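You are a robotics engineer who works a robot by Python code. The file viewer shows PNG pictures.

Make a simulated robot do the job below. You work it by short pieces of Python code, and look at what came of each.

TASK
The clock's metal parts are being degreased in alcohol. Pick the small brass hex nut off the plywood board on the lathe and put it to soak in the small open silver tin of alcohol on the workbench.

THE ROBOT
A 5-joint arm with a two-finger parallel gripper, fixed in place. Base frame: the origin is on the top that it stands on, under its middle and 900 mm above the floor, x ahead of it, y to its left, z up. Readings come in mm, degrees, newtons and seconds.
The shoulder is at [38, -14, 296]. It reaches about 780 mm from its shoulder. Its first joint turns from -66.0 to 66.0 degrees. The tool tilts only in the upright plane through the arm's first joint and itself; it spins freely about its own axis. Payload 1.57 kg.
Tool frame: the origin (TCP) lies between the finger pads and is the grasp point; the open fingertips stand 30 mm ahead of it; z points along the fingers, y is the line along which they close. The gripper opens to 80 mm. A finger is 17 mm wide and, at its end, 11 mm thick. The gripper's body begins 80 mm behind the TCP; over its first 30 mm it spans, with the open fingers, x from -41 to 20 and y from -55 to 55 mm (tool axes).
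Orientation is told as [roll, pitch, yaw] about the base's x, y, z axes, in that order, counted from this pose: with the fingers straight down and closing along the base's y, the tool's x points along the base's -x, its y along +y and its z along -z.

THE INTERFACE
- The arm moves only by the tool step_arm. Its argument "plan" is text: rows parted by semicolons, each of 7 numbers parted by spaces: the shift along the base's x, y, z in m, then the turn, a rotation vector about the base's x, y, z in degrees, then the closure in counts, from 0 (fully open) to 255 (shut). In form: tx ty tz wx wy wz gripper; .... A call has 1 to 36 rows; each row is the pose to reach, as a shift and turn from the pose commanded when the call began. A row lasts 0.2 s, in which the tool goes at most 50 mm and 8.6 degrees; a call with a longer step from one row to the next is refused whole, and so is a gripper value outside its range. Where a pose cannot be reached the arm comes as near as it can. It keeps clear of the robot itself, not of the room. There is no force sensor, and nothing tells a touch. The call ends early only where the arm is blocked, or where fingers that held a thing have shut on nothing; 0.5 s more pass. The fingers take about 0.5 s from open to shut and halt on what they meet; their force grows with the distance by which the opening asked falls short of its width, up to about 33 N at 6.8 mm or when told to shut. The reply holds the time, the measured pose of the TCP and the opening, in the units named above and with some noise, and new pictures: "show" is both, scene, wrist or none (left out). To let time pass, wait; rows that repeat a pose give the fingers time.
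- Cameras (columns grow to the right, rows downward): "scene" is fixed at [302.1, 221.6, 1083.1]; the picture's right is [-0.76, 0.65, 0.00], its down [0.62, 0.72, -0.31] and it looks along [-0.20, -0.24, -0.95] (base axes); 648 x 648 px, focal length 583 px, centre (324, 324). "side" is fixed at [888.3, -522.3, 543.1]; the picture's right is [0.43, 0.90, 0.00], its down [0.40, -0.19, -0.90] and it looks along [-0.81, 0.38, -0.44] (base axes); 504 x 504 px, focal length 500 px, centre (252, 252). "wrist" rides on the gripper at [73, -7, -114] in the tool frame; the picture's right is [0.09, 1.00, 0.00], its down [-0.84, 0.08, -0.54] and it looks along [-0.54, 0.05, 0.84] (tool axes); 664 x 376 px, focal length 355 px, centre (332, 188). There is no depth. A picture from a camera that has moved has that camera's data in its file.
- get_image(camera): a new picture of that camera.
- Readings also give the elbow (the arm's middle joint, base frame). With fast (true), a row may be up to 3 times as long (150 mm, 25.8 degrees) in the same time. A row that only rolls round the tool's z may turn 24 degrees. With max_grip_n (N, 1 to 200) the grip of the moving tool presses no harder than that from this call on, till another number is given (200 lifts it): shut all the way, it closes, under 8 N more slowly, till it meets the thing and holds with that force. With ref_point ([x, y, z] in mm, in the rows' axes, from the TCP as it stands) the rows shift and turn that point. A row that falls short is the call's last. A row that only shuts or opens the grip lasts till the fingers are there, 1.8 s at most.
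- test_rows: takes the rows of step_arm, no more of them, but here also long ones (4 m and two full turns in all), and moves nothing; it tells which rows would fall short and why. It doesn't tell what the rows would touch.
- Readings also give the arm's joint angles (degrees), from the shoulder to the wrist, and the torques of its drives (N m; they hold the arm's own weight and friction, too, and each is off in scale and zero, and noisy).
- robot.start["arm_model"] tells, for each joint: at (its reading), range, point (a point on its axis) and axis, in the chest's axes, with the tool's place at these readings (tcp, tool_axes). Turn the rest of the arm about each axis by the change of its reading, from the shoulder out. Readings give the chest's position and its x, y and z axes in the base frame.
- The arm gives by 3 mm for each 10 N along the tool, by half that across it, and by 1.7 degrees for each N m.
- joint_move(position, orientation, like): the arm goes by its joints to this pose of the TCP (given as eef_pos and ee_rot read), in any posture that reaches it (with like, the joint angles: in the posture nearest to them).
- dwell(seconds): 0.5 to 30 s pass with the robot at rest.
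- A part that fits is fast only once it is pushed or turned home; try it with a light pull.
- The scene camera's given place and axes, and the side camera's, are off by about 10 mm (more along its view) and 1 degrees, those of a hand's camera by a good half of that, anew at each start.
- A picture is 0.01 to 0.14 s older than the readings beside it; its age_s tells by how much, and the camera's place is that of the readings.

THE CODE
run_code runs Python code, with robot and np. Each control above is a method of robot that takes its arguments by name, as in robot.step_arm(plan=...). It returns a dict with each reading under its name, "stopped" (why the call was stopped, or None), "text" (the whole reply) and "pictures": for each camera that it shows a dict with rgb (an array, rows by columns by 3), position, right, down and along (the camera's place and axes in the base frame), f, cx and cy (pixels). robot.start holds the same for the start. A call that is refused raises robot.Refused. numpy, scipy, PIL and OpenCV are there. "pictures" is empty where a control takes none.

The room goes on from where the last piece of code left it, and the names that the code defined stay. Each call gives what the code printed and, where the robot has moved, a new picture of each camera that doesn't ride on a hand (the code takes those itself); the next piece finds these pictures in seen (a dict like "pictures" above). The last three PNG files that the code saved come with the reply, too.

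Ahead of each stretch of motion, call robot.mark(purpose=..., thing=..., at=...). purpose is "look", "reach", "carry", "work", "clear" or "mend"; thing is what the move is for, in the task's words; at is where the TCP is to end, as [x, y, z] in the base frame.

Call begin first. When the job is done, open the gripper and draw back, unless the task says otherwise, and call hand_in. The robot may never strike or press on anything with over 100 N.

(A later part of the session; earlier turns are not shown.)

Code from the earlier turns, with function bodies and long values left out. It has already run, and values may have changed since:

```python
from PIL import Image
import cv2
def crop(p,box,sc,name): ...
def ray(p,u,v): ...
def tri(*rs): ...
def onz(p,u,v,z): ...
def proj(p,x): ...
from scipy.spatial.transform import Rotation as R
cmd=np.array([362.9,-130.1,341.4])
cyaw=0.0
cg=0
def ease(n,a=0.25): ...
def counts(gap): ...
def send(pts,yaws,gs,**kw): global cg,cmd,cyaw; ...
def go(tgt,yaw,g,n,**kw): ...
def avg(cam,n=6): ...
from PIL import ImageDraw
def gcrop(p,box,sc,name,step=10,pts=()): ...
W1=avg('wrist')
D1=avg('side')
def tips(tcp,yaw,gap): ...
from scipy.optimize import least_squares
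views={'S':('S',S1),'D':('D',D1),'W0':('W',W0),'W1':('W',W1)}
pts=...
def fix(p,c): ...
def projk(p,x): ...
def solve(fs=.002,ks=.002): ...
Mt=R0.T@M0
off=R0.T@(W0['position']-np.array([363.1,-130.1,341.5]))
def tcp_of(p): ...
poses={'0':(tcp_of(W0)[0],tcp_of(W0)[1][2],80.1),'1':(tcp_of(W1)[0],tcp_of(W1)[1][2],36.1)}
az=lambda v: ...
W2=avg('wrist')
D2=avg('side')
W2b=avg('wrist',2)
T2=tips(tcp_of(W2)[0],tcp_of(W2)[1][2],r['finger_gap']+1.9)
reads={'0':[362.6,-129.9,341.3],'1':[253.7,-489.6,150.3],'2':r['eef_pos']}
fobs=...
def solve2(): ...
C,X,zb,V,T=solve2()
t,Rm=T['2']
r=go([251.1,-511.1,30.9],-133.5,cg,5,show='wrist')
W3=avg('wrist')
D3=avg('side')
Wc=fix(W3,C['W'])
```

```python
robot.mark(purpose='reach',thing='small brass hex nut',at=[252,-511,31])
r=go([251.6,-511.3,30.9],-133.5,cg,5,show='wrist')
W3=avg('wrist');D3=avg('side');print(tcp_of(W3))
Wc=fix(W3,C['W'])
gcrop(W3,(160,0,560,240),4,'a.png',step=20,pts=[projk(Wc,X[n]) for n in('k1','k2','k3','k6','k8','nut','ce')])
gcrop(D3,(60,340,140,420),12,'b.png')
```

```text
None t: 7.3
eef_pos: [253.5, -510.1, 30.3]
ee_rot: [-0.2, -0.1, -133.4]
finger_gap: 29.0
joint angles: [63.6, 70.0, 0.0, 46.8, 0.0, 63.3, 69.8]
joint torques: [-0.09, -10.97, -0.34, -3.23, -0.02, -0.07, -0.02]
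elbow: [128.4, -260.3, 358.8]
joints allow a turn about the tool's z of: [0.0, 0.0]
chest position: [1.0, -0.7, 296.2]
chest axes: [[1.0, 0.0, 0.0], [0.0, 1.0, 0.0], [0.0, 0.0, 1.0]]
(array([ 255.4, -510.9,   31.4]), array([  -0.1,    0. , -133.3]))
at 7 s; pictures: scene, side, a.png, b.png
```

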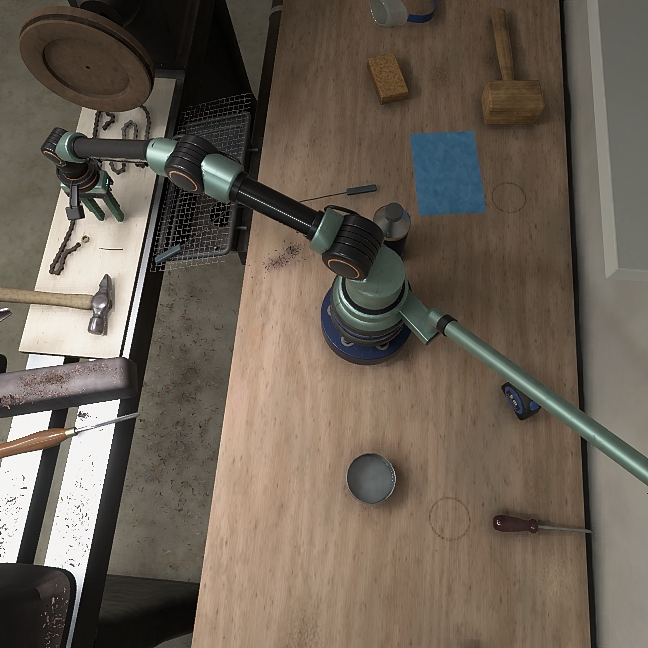

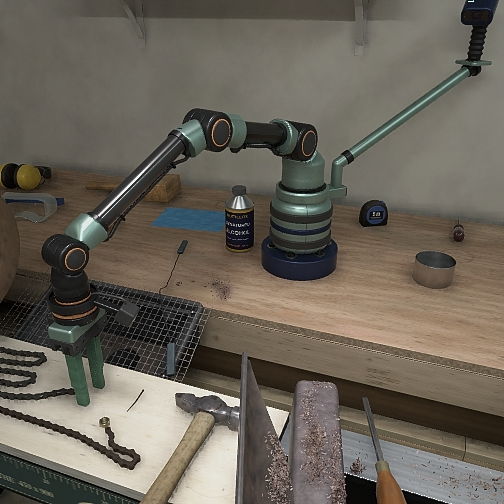

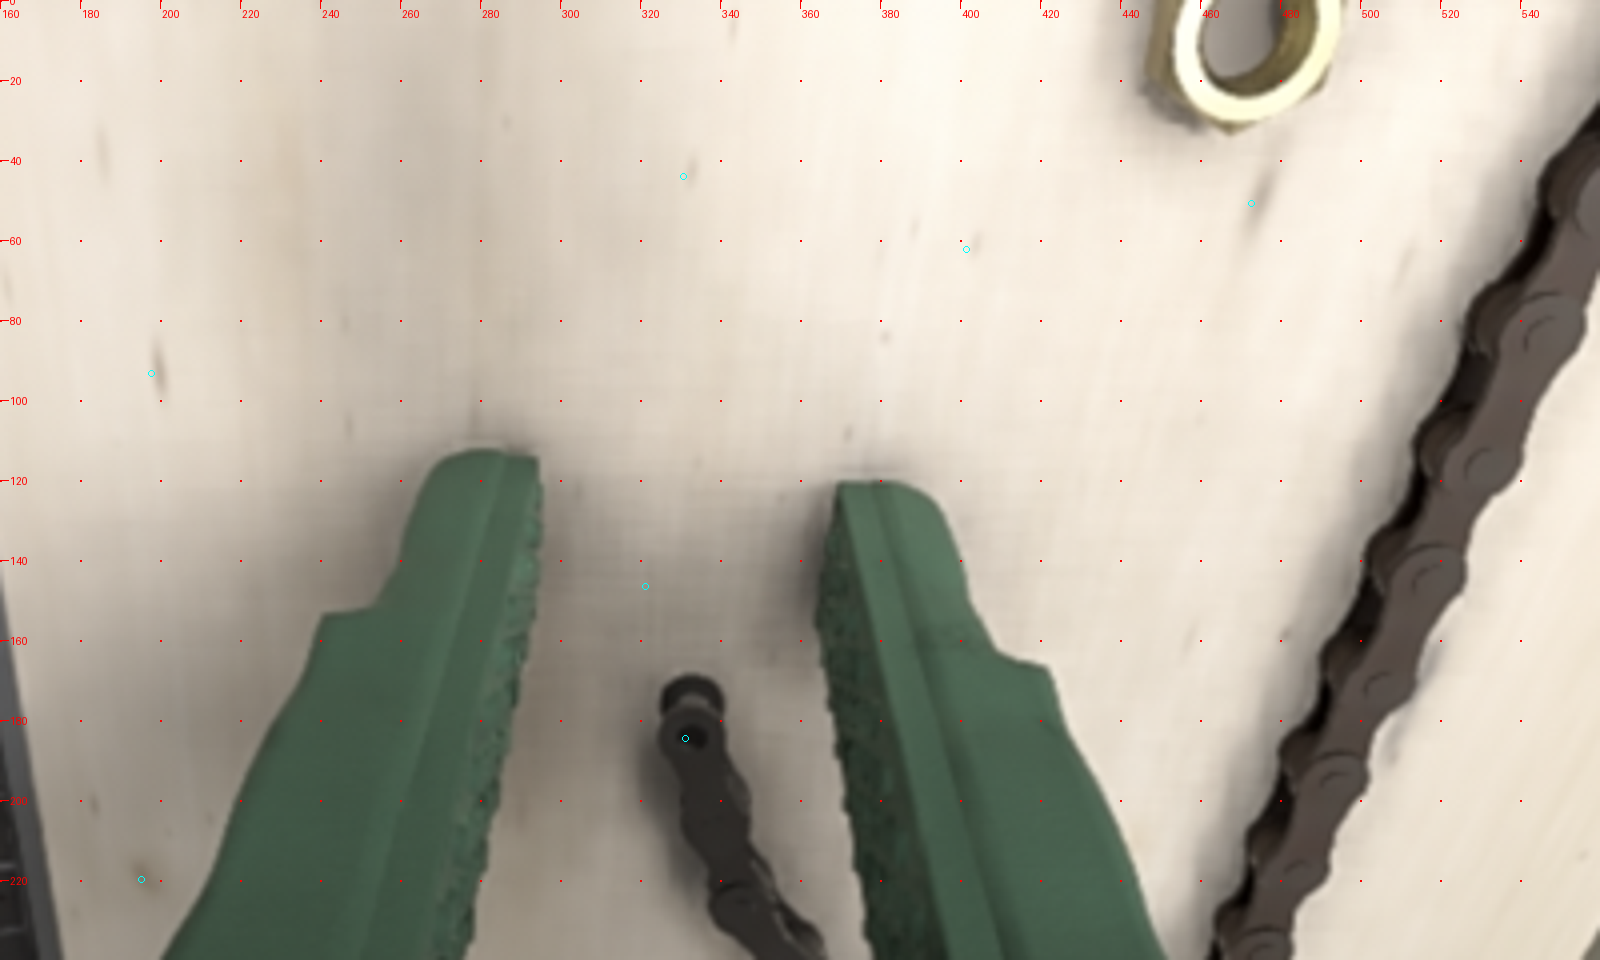

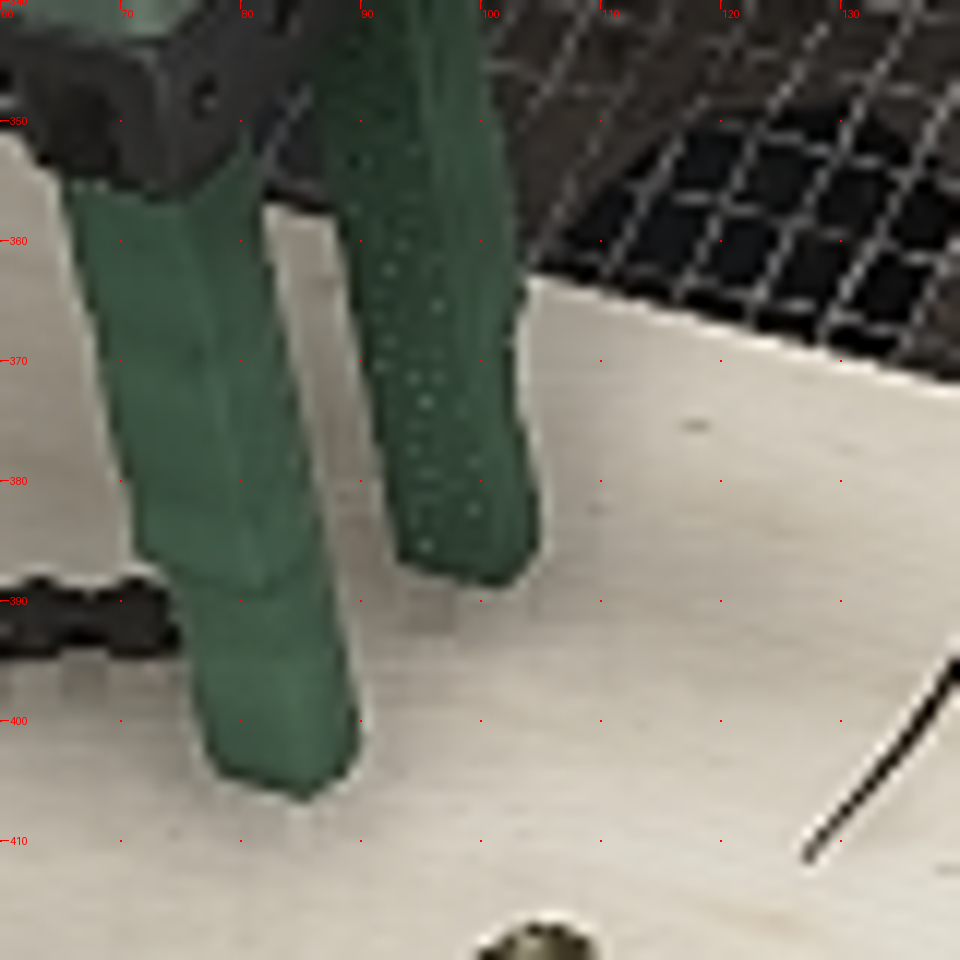

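```python
S3=avg('scene')
gcrop(W3,(400,0,664,120),5,'a.png',step=20)
gcrop(D3,(80,400,140,460),16,'b.png')
gcrop(S3,(60,215,120,275),16,'c.png')
```

```text
at 7 s; pictures: a.png, b.png, c.png
```

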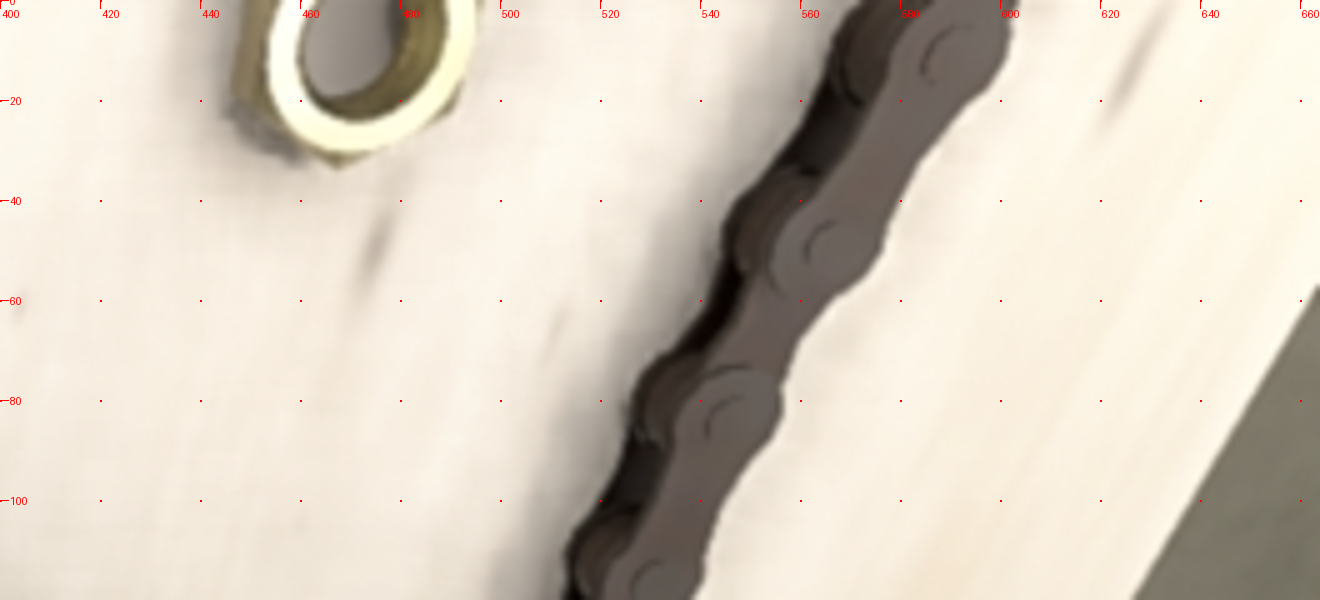

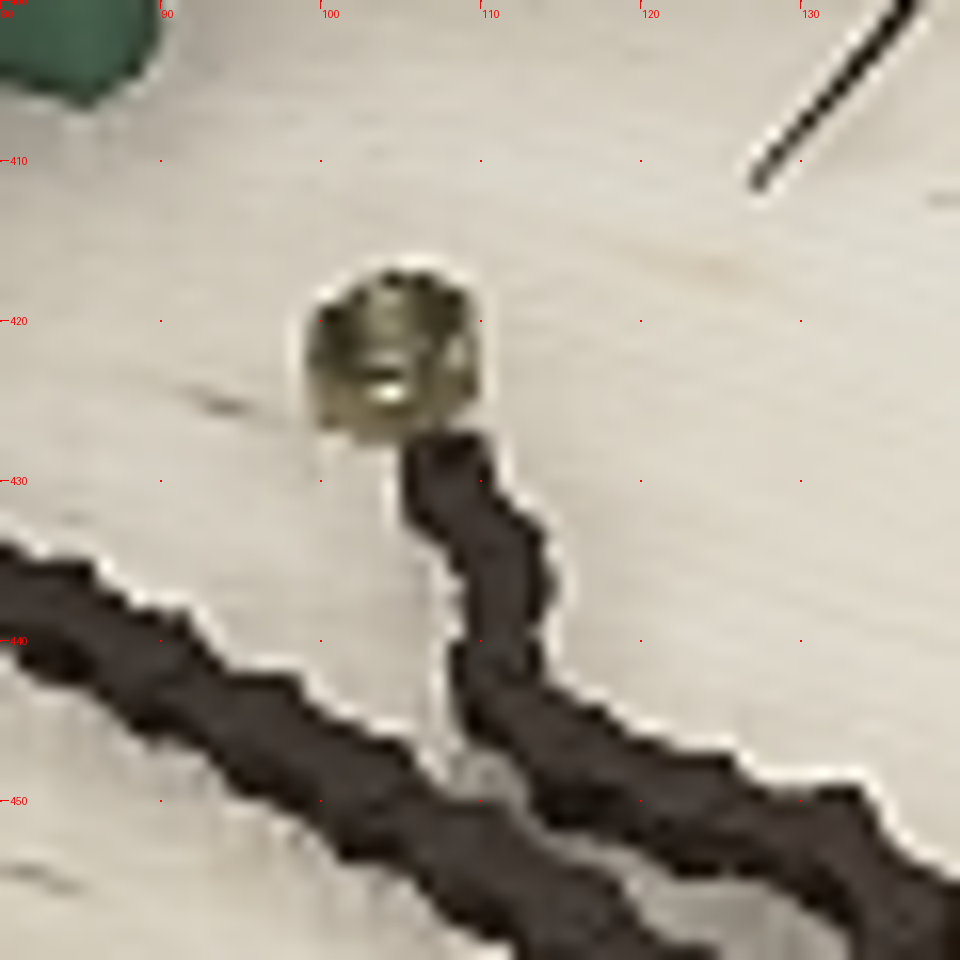

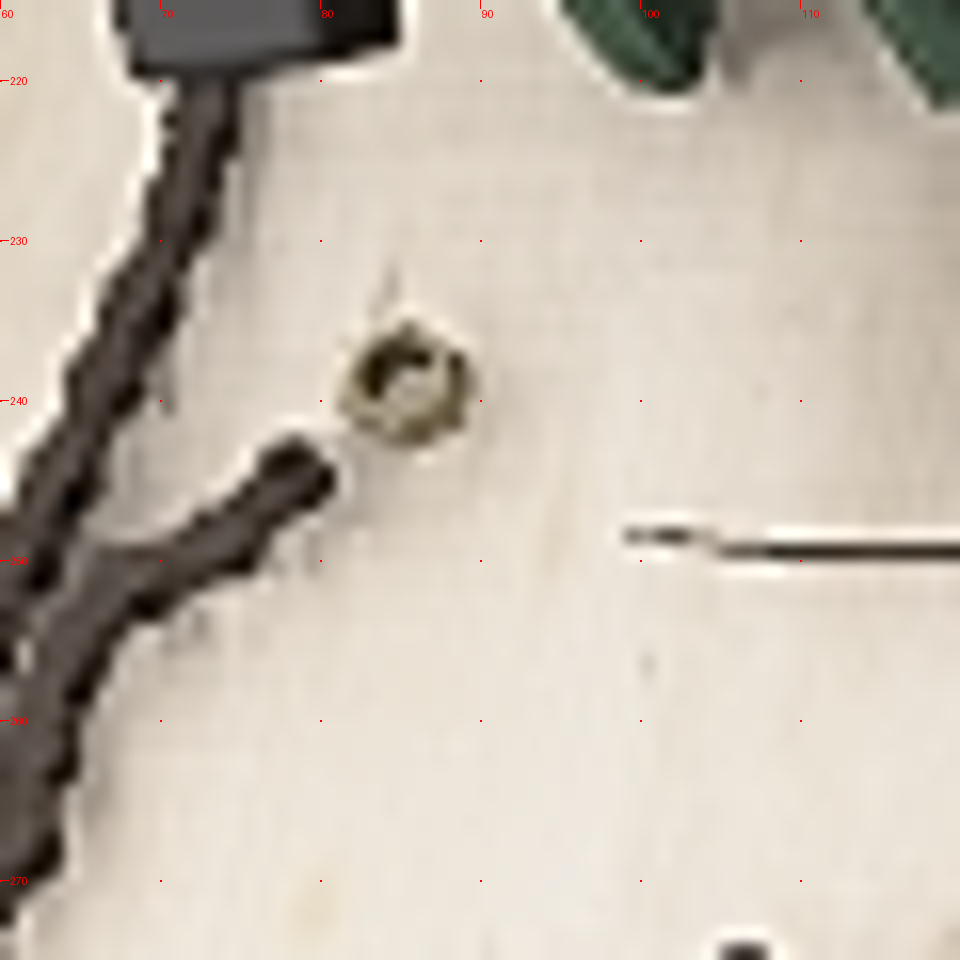

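```python
views['W3']=('W',W3);poses['3']=(tcp_of(W3)[0],tcp_of(W3)[1][2],29.0);reads['3']=r['eef_pos']
for n,uv in dict(k1=(195.5,218.5),k2=(199.7,92.3),k3=(474.8,49.5),k4=(626.5,13),k6=(333,42.5),k7=(183.5,200.8),k8=(403.8,60.8),ce=(334,184)).items():pts[n][1]['W3']=uv
pts['nut2']=(0,{'D':(104.6,422.3),'S':(85.4,239.1)},.4)
fobs+=[('W3','3',-1,1,(294.2,114),.6),('W3','3',1,1,(369.3,120),.6),('D','3',-1,1,(102.2,389),.6),('D','3',-1,-1,(93,386.8),.6)]
C,X,zb,V,T=solve2()
N=X['nut2'];print(N,X['c2'],az(X['c2']-N),np.linalg.norm(X['c2']-N),T['3'][0])
cs=[onz(V['W3'],*uv,zb+5.8) for uv in[(467.3,33.7),(490.8,21.5),(496.5,0)]]+[onz(V['W3'],*uv,zb+.7) for uv in[(445.5,18.5),(448.3,0)]]
print(cs,az(cs[1]-cs[0]),az(cs[2]-cs[1]),az(cs[4]-cs[3]),[az(c-N) for c in cs])
def ortho(p,rgb,c,z,half=50,sc=9):
    g=(np.arange(2*half*sc)+.5)/sc-half
    xx,yy=np.meshgrid(c[0]+g,c[1]-g);q=np.stack([xx,yy,np.full_like(xx,z)],-1)-p['position']
    d=q@p['along'];u=p['cx']+p['f']*(q@p['right'])/d-.5;v=p['cy']+p['f']*(q@p['down'])/d-.5
    return Image.fromarray(cv2.remap(rgb,u.astype('f4'),v.astype('f4'),cv2.INTER_CUBIC))
def foot(im,c,t,yaw,gap,col,half=50,sc=9):
    d=ImageDraw.Draw(im);Rm=R.from_euler('z',yaw,degrees=True).as_matrix()[:2,:2]
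    for s_ in(-1,1):
        q=[np.array(t[:2])+Rm@[x,s_*y]-c[:2] for x,y in[(-8.5,gap/2),(8.5,gap/2),(8.5,gap/2+11),(-8.5,gap/2+11)]]
        d.polygon([((a+half)*sc,(half-b)*sc) for a,b in q],outline=col)
for nm,v,rgb in(('a','W1',W1['rgb']),('b','W3',W3['rgb']),('c','S',S3['rgb'])):
    im=ortho(V[v],rgb,N,zb+5);foot(im,N,N,-135,29,'red');foot(im,N,N,-75,29,'blue');im.save(nm+'.png')
```

```text
cost 21.1110977371737 120 1.7810636057338058
[[  7.87  -2.39   2.27   0.03  -0.25  -0.97  -0.    -0.  ]
 [ -3.34   3.25 -14.3   -0.2   -0.84  -0.52  -0.     0.  ]
 [  0.81   4.63  10.26  -0.18  -0.1    0.43   0.     0.  ]]
zb,e,hw [-0.77  0.98  8.27] [0.78 0.14 0.14]
{'0': array([-0.07,  0.02, -0.02,  0.02,  0.01, -0.06]), '1': array([ 0.5 ,  0.3 , -0.04, -0.  , -0.01,  0.03]), '2': array([-0.37, -0.08, -0.2 , -0.  ,  0.02, -0.05]), '3': array([ 0.  , -0.22,  0.26, -0.  , -0.01,  0.04])}
nut [ 249.46 -511.87    2.5 ]
tin [190.84 228.53  48.8 ]
ce [ 242.09 -528.27    5.48]
[ 323.  -502.4    2.4] [ 340.  -500.7    3.4] 5.84629829734227 17.14255240514381 [ 254.4 -510.7   31.1]
[array([ 317.6, -508.9,    5. ]), array([ 325.8, -510.3,    5. ]), array([ 330.1, -505.4,    5. ]), array([ 314.7, -501.2,   -0.1]), array([ 318.3, -496.6,   -0.1])] -10.305841398018332 48.8424519216146 51.95079386183272 [np.float64(-129.8170156422428), np.float64(-70.40366615760722), np.float64(-22.270362181572594), np.float64(171.40485225264118), np.float64(128.24015632898292)]
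at 7 s; pictures: a.png, b.png, c.png
```

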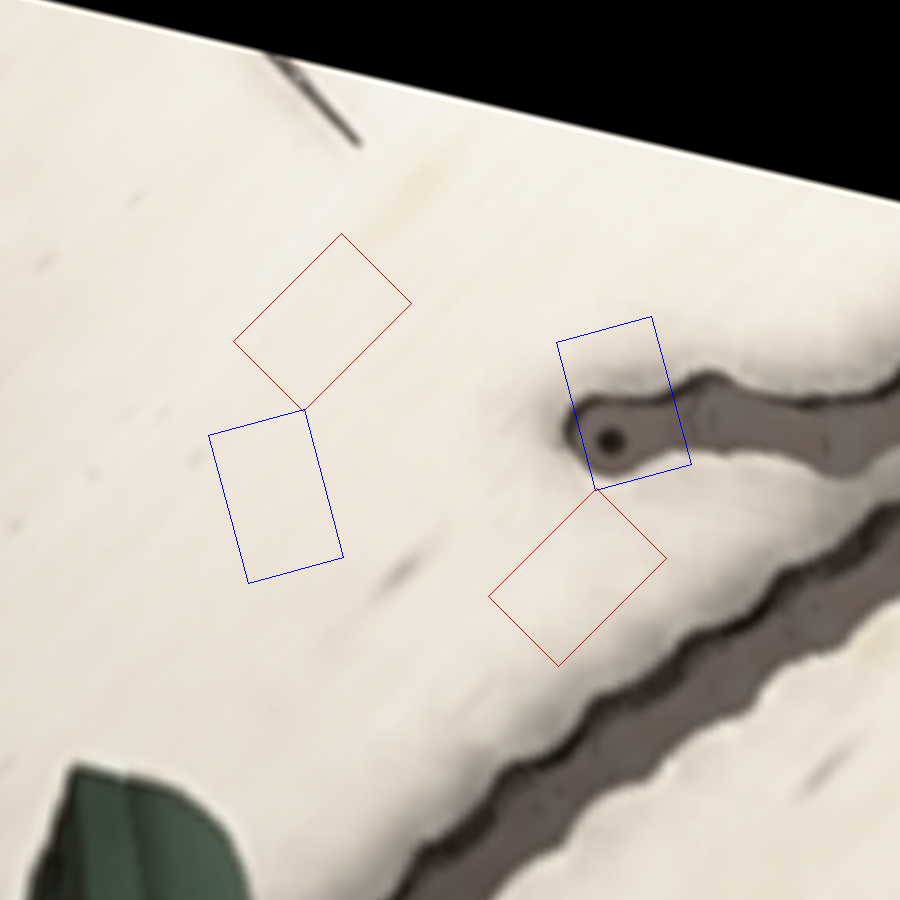

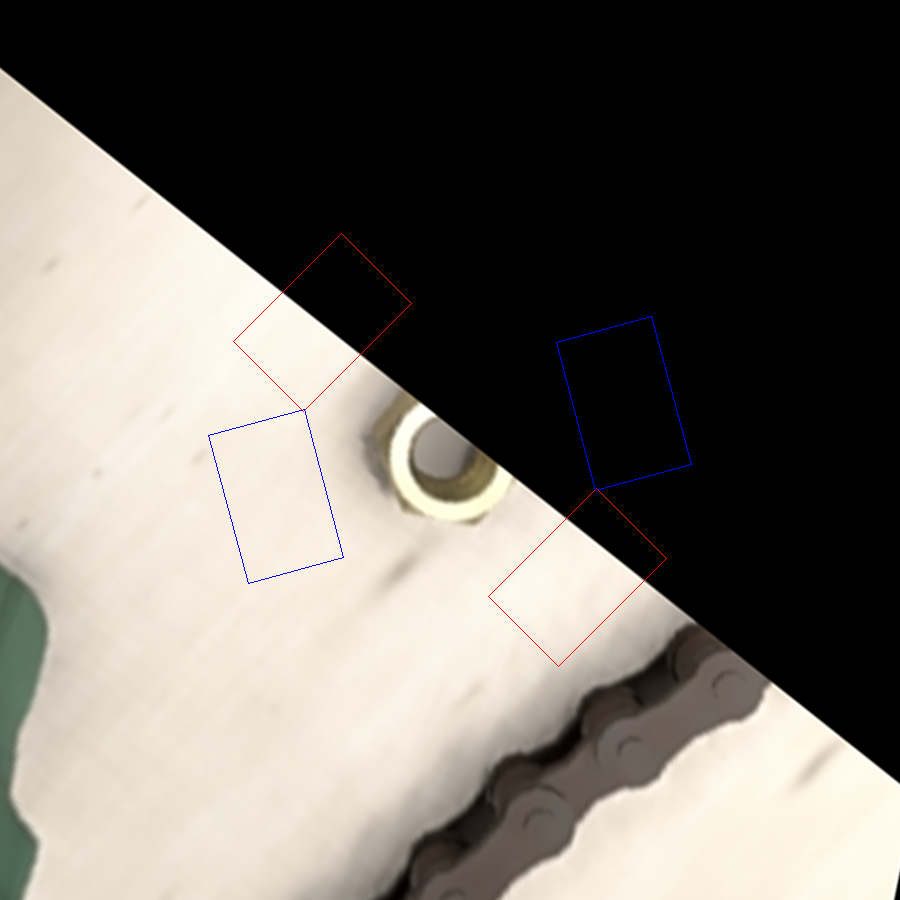

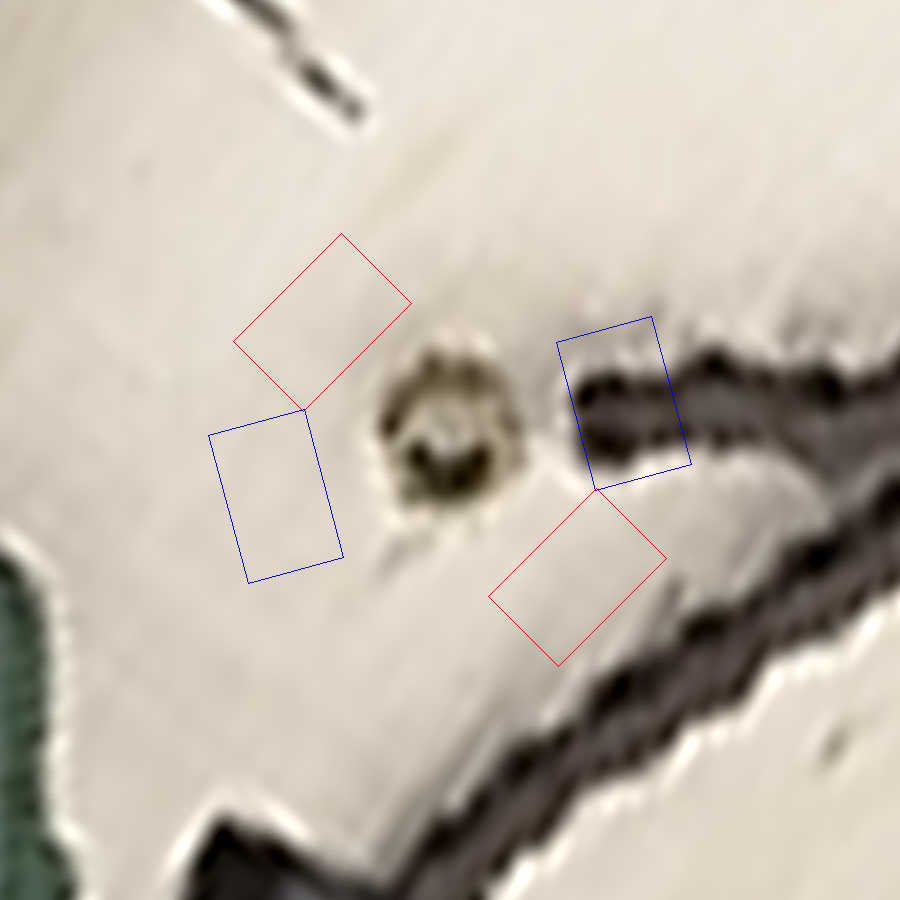

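```python
def bez(cp,n,a=.25):
    from scipy.special import comb
    cp=np.array(cp,float);k=len(cp)-1;t=np.linspace(0,1,1001)
    B=np.stack([comb(k,i)*t**i*(1-t)**(k-i) for i in range(k+1)],1)@cp
    L=np.r_[0,np.cumsum(np.linalg.norm(np.diff(B*[1,1,1,wy],axis=0),axis=1))];L/=L[-1]
    s=ease(n,a);return np.stack([np.interp(s,L,B[:,i]) for i in range(4)],1)
wy=2.5
g=np.array([322.0,-502.6,30.4]);a=cmd
Q=bez([[*a,cyaw],[a[0],a[1],62,cyaw],[a[0],a[1],62,cyaw],[g[0],g[1],68,-190],[g[0],g[1],68,-190],[g[0],g[1],60,-190],[*g,-190]],14)
print(Q)
robot.mark(purpose='mend',thing='small brass hex nut',at=list(g))
r=send(Q[:,:3],Q[:,3],[cg]*len(Q),show='wrist')
W4=avg('wrist');D4=avg('side');print(tcp_of(W4))
gcrop(W4,(160,0,560,240),4,'a.png',step=20)
gcrop(D4,(65,380,145,460),12,'b.png')
```

```text
[[ 251.6 -511.3   33.6 -133.5]
 [ 252.  -511.3   41.7 -133.8]
 [ 255.8 -510.8   51.7 -136.9]
 [ 263.5 -509.8   57.4 -143. ]
 [ 271.8 -508.8   60.4 -149.7]
 [ 280.2 -507.8   62.3 -156.5]
 [ 288.6 -506.7   63.5 -163.2]
 [ 297.1 -505.7   64.1 -170. ]
 [ 305.5 -504.6   64.  -176.8]
 [ 313.9 -503.6   62.4 -183.5]
 [ 320.9 -502.7   54.4 -189.2]
 [ 322.  -502.6   41.2 -190. ]
 [ 322.  -502.6   33.1 -190. ]
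 [ 322.  -502.6   30.4 -190. ]]
None t: 10.6
eef_pos: [322.2, -502.0, 30.8]
ee_rot: [-0.2, -0.3, 170.0]
finger_gap: 29.0
joint angles: [57.3, 84.7, 0.0, 19.3, 0.0, 76.2, 132.7]
joint torques: [0.1, -11.38, -0.39, -3.48, -0.04, -0.12, -0.05]
elbow: [159.4, -247.0, 296.8]
joints allow a turn about the tool's z of: [40.0, -300.0]
chest position: [1.0, -0.7, 296.2]
chest axes: [[1.0, 0.0, 0.0], [0.0, 1.0, 0.0], [0.0, 0.0, 1.0]]
(array([ 323.7, -502. ,   31.7]), array([ -0.3,  -0.2, 170.2]))
at 11 s; pictures: scene, side, a.png, b.png
```

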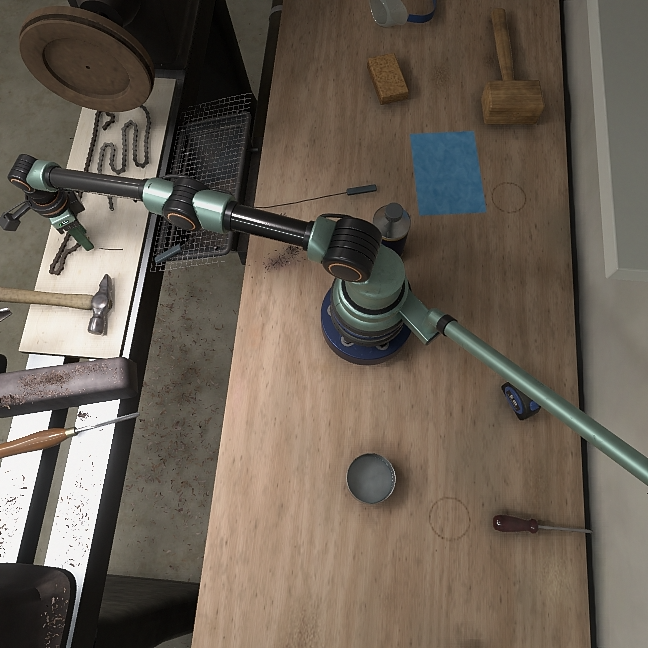

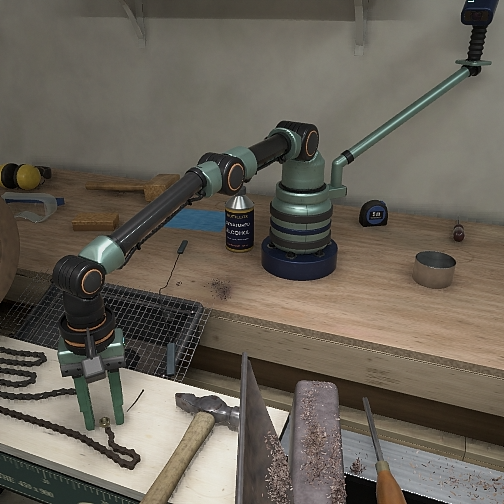

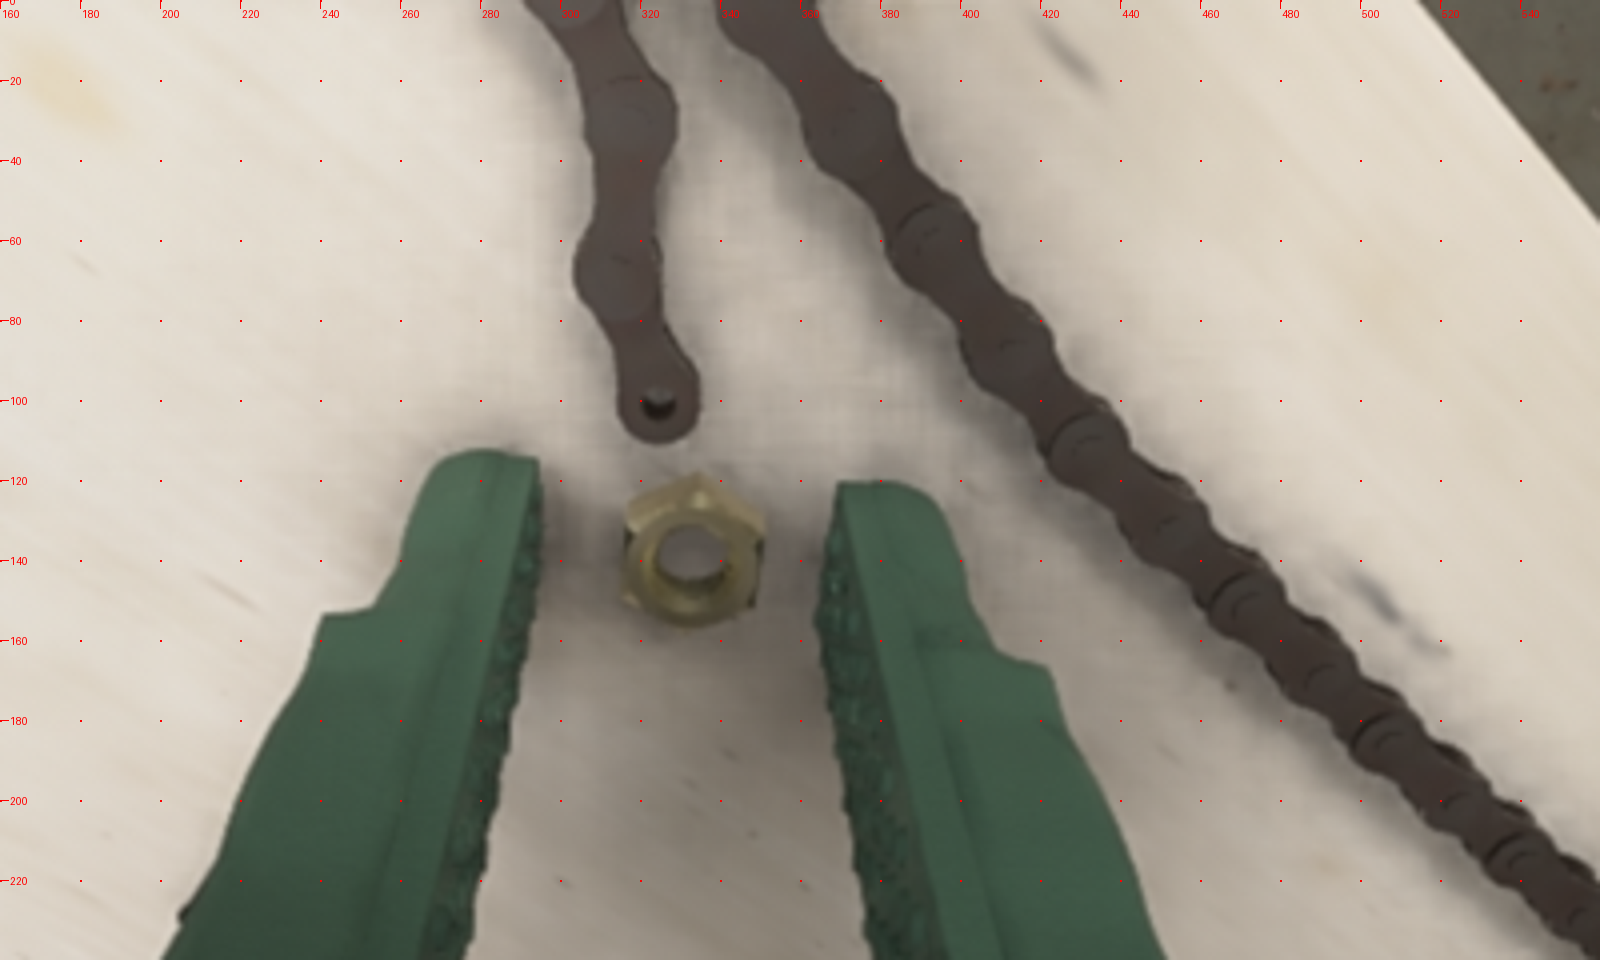

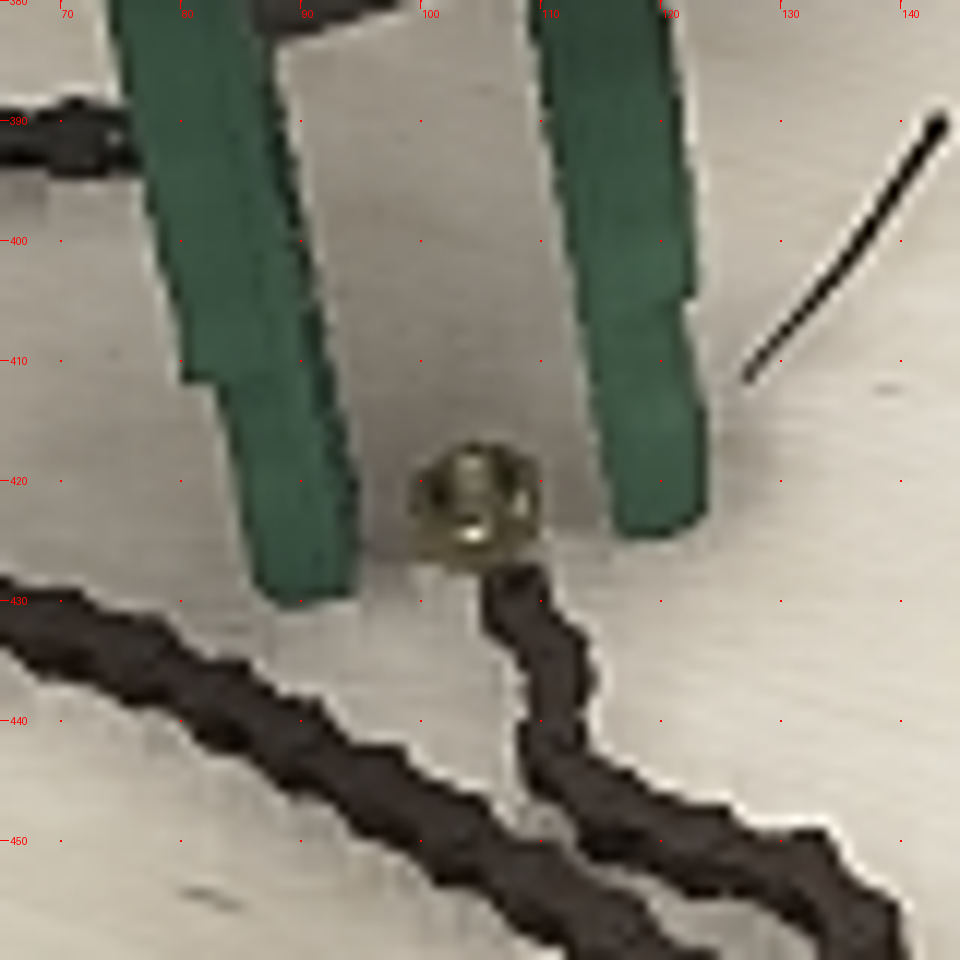

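```python
robot.mark(purpose='reach',thing='small brass hex nut',at=list(cmd))
r=send([cmd],[cyaw],[255],max_grip_n=15)
W5=avg('wrist',3);D5=avg('side',3)
gcrop(W5,(160,0,560,240),4,'a.png',step=20)
gcrop(D5,(65,380,145,460),12,'b.png')
# tin geometry
tc=X['tin'];th=np.radians(np.arange(0,360,15))
for uv in[(346.3,478),(395.8,478),(371,453),(371,504)]:print(onz(V['S'],*uv,tc[2]),np.linalg.norm(onz(V['S'],*uv,tc[2])-tc))
ring=lambda z,rad=42.5:[np.array([tc[0]+rad*np.cos(t),tc[1]+rad*np.sin(t),z]) for t in th]
Dx=dict(D1,rgb=np.clip(np.mean([d['rgb'] for d in(D1,D2,D3,D4)],0)*1.8,0,255).astype('u1'))
gcrop(Dx,(405,240,465,300),16,'c.png',pts=[projk(V['D'],q) for q in ring(tc[2])+ring(0)]+[projk(V['D'],q) for q in ring(28)[6:13]])
```

```text
None t: 12.0
eef_pos: [321.7, -503.1, 31.3]
ee_rot: [0.2, 0.1, 169.9]
finger_gap: 13.5
joint angles: [57.4, 83.0, 0.0, 22.5, 0.0, 74.3, 132.6]
joint torques: [-0.12, -11.11, -0.27, -3.66, -0.01, -0.04, -0.01]
elbow: [162.9, -252.0, 305.3]
joints allow a turn about the tool's z of: [40.0, -300.0]
chest position: [1.0, -0.7, 296.2]
chest axes: [[1.0, 0.0, 0.0], [0.0, 1.0, 0.0], [0.0, 0.0, 1.0]]
[223.  200.7  48.8] 42.501938799804684
[157.7 255.   48.8] 42.45325465575029
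[162.6 196.1  48.8] 42.97639842540902
[218.5 259.9  48.8] 41.78792237288816
at 12 s; pictures: scene, side, a.png, b.png, c.png
```

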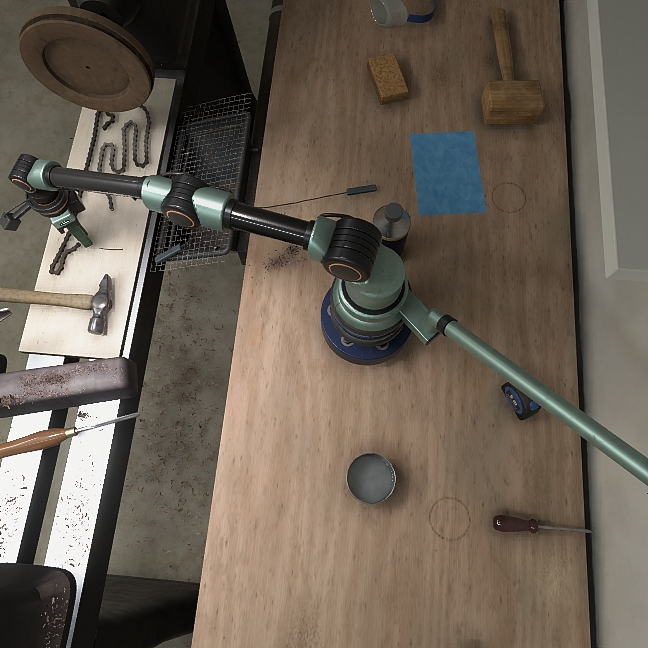

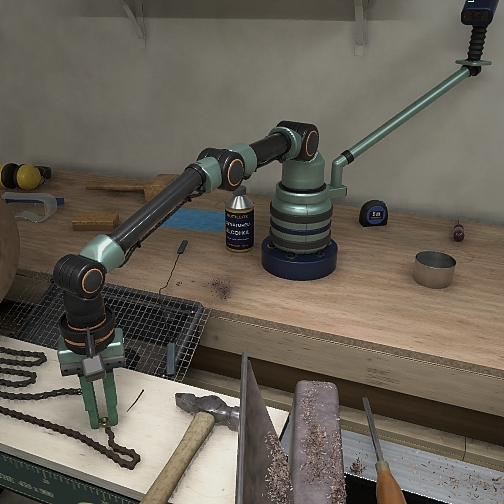

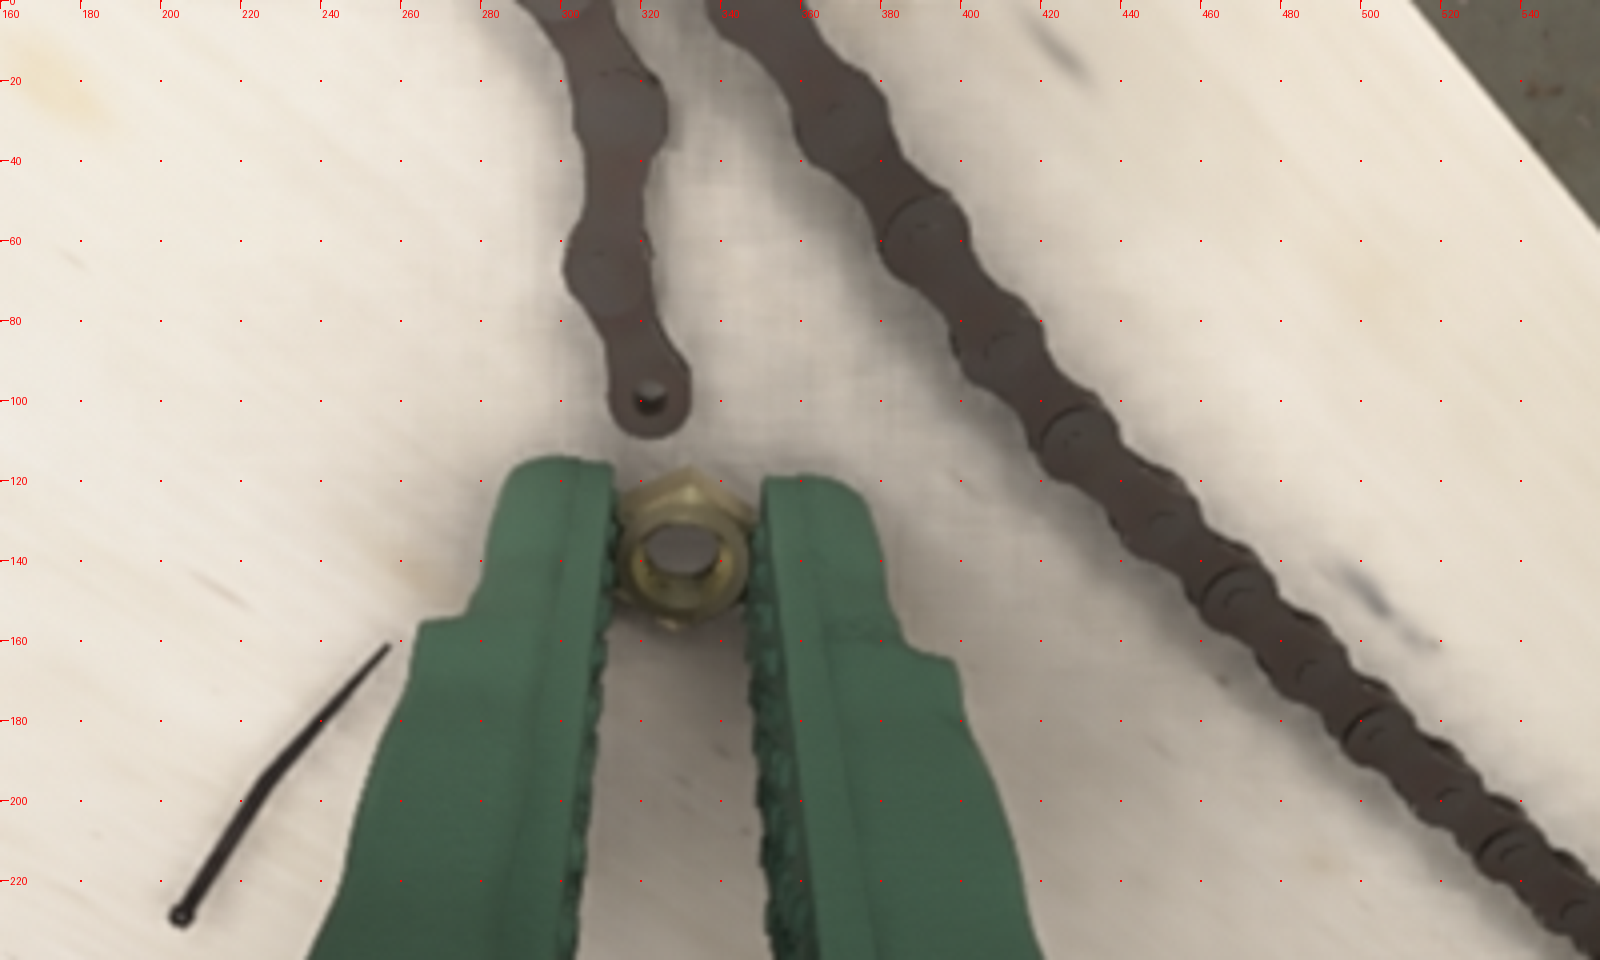

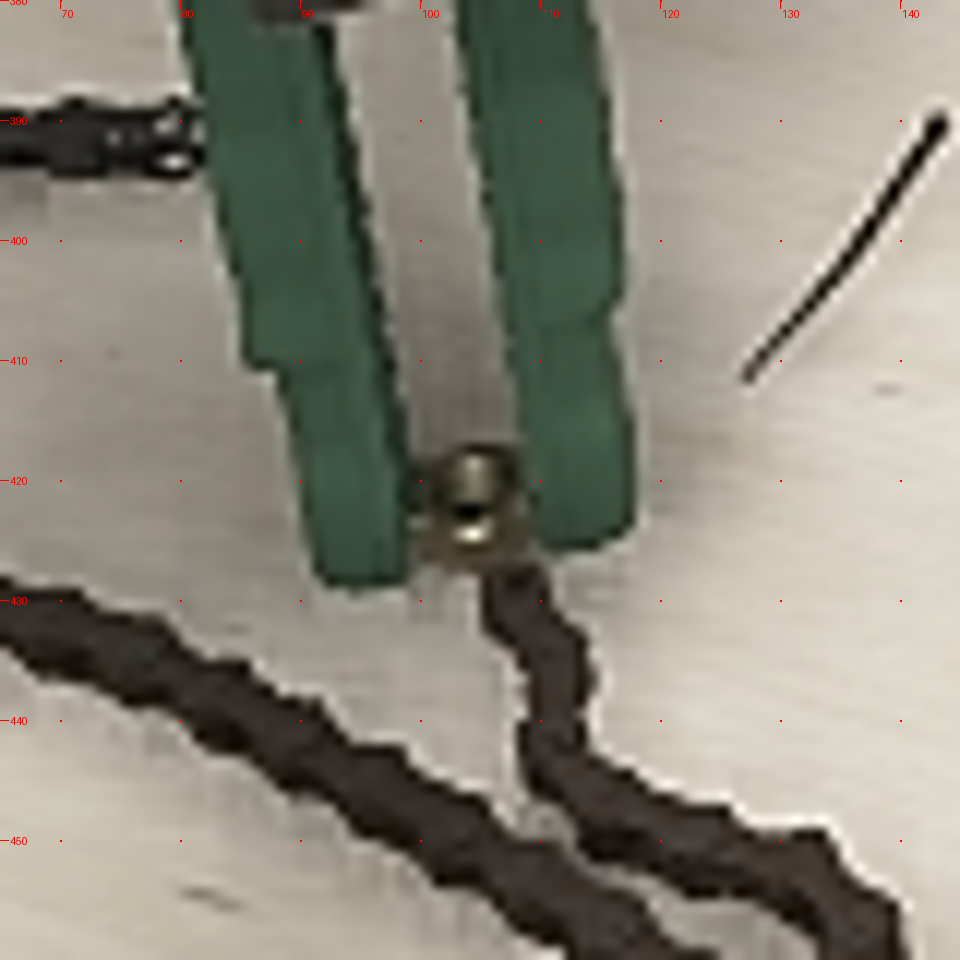

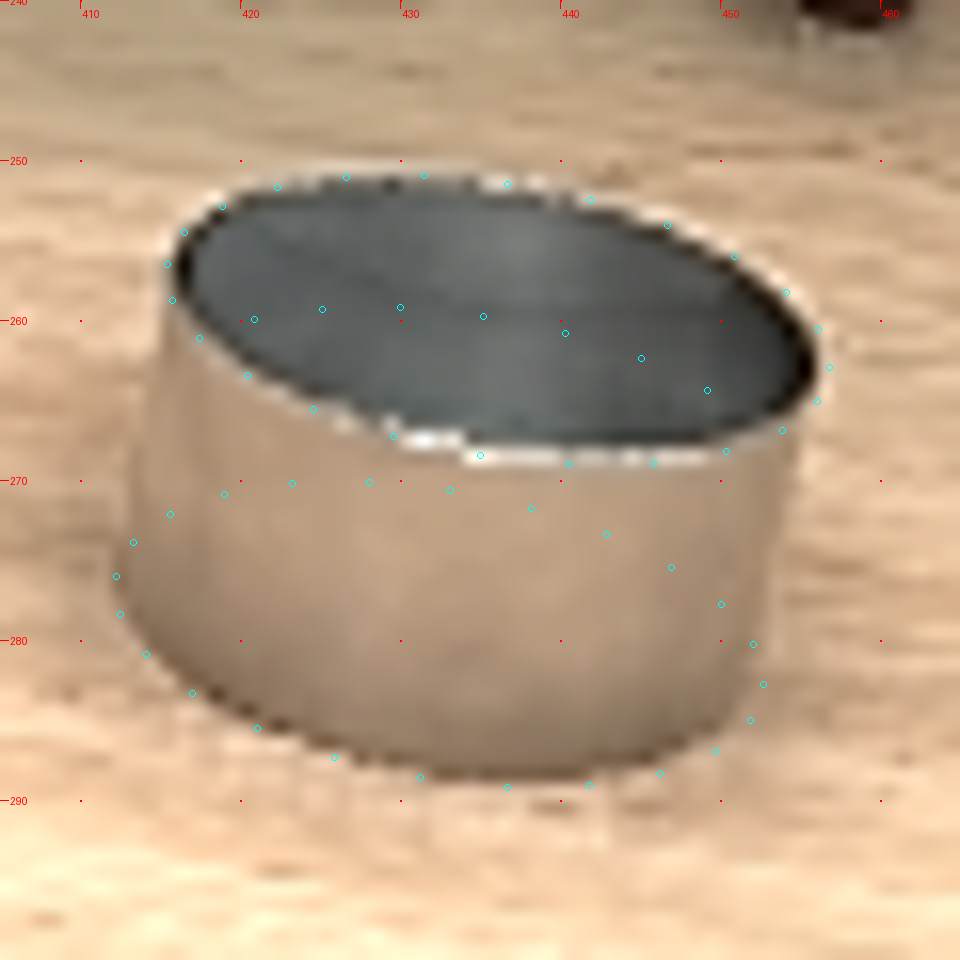

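```python
print('rest',X['rest'])
col=tri(ray(V['S'],446,325),ray(V['D'],349,157));print('collar',col)
o1,d1=ray(V['S'],446,325);_,d2=ray(V['S'],640,466);nn=np.cross(d1,d2);o,d=ray(V['D'],470,70);print('pole end',o+d*((o1-o)@nn)/(d@nn))
a=cmd;e=np.array([191,228.5,115]);wy=3
Q=bez([[*a,cyaw],[a[0],a[1],130,cyaw],[290,-470,170,cyaw],[260,-250,170,-178],[340,20,170,-130],[250,210,165,-90],[e[0],e[1],165,-83],[*e,-83]],28,.2)
print(Q, np.linalg.norm(np.diff(Q[:,:3],axis=0),axis=1).max(),np.abs(np.diff(Q[:,3])).max())
print(robot.test_rows(plan='; '.join("%.5f %.5f %.5f 0 0 %.3f 255"%(*((q[:3]-cmd)/1000),q[3]-cyaw) for q in Q))['text'])
```

```text
rest [ 480.4 -349.4  189.2]
collar (array([-27.9, 131.6, 231.3]), [2.5960655937054358, 2.596065593705456])
pole end [-26.4 457.2 403.4]
[[ 322.  -502.6   34.1 -190. ]
 [ 321.7 -502.2   45.  -190. ]
 [ 320.4 -500.1   63.  -189.9]
 [ 317.  -492.2   86.7 -189.6]
 [ 311.1 -471.8  110.9 -188.4]
 [ 305.  -438.6  129.3 -185.8]
 [ 300.5 -401.4  140.9 -182.4]
 [ 297.2 -363.5  148.5 -178.5]
 [ 294.7 -325.4  153.8 -174.3]
 [ 292.8 -287.4  157.6 -169.8]
 [ 291.  -249.6  160.4 -165. ]
 [ 289.4 -212.   162.4 -160. ]
 [ 287.6 -174.6  163.9 -154.8]
 [ 285.6 -137.4  164.9 -149.4]
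 [ 283.2 -100.6  165.5 -143.9]
 [ 280.4  -63.9  165.8 -138.1]
 [ 276.8  -27.6  165.8 -132.2]
 [ 272.4    8.4  165.5 -126.2]
 [ 266.9   44.1  164.9 -120. ]
 [ 260.2   79.2  163.8 -113.7]
 [ 251.8  113.9  162.2 -107.2]
 [ 241.3  147.6  159.7 -100.6]
 [ 228.4  179.1  155.8  -94.3]
 [ 214.9  203.5  150.1  -89. ]
 [ 202.1  219.9  141.4  -85.3]
 [ 193.5  227.2  128.9  -83.4]
 [ 191.1  228.5  118.6  -83. ]
 [ 191.   228.5  115.   -83. ]] 39.23438041858423 6.557819526320031
every row is in reach
at 12 s; pictures: scene, side
```

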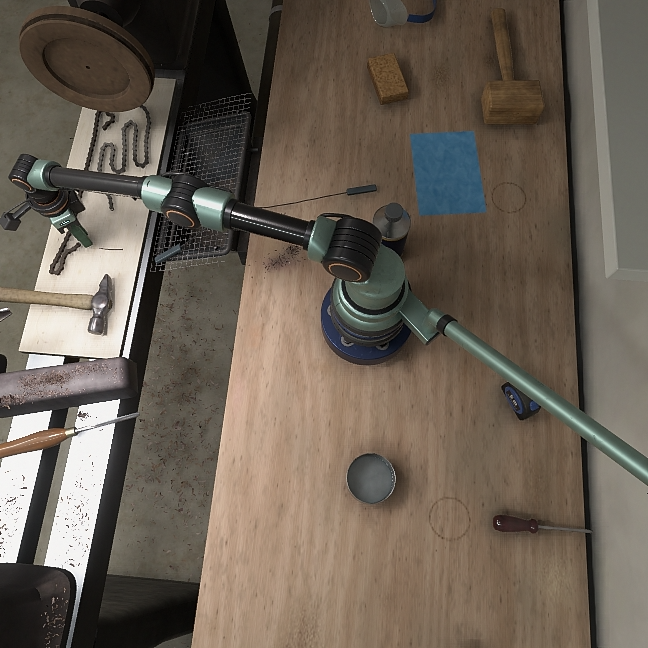

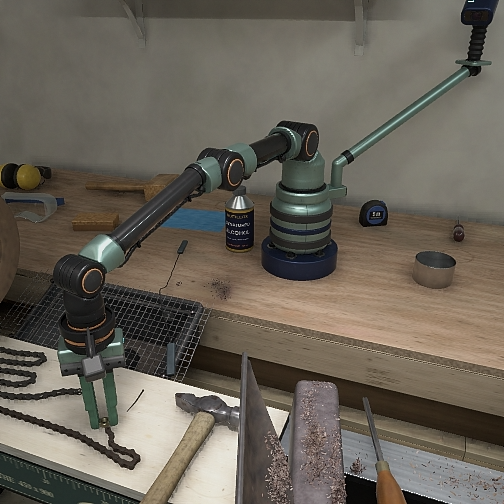

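```python
robot.mark(purpose='carry',thing='small brass hex nut',at=list(e))
r=send(Q[:,:3],Q[:,3],[255]*len(Q))
W6=avg('wrist');D6=avg('side',3);print(tcp_of(W6))
Wc=fix(W6,C['W'])
gcrop(W6,(160,0,560,240),4,'a.png',step=20,pts=[projk(Wc,q) for q in ring(tc[2])])
gcrop(D6,(385,190,485,300),9,'b.png',pts=[projk(V['D'],q) for q in ring(tc[2])])
```

```text
None t: 17.9
eef_pos: [191.9, 229.4, 115.2]
ee_rot: [-0.1, 0.0, -83.2]
finger_gap: 13.7
joint angles: [-50.0, 5.8, 0.0, 135.1, 0.0, 39.3, 133.3]
joint torques: [0.43, -4.89, -0.22, -2.54, -0.03, -0.09, -0.04]
elbow: [56.7, 70.3, 551.2]
joints allow a turn about the tool's z of: [30.0, -300.0]
chest position: [1.0, -0.7, 296.2]
chest axes: [[1.0, 0.0, 0.0], [0.0, 1.0, 0.0], [0.0, 0.0, 1.0]]
(array([193.1, 229.8, 116.7]), array([ -0.1,  -0.1, -83.3]))
at 18 s; pictures: scene, side, a.png, b.png
```

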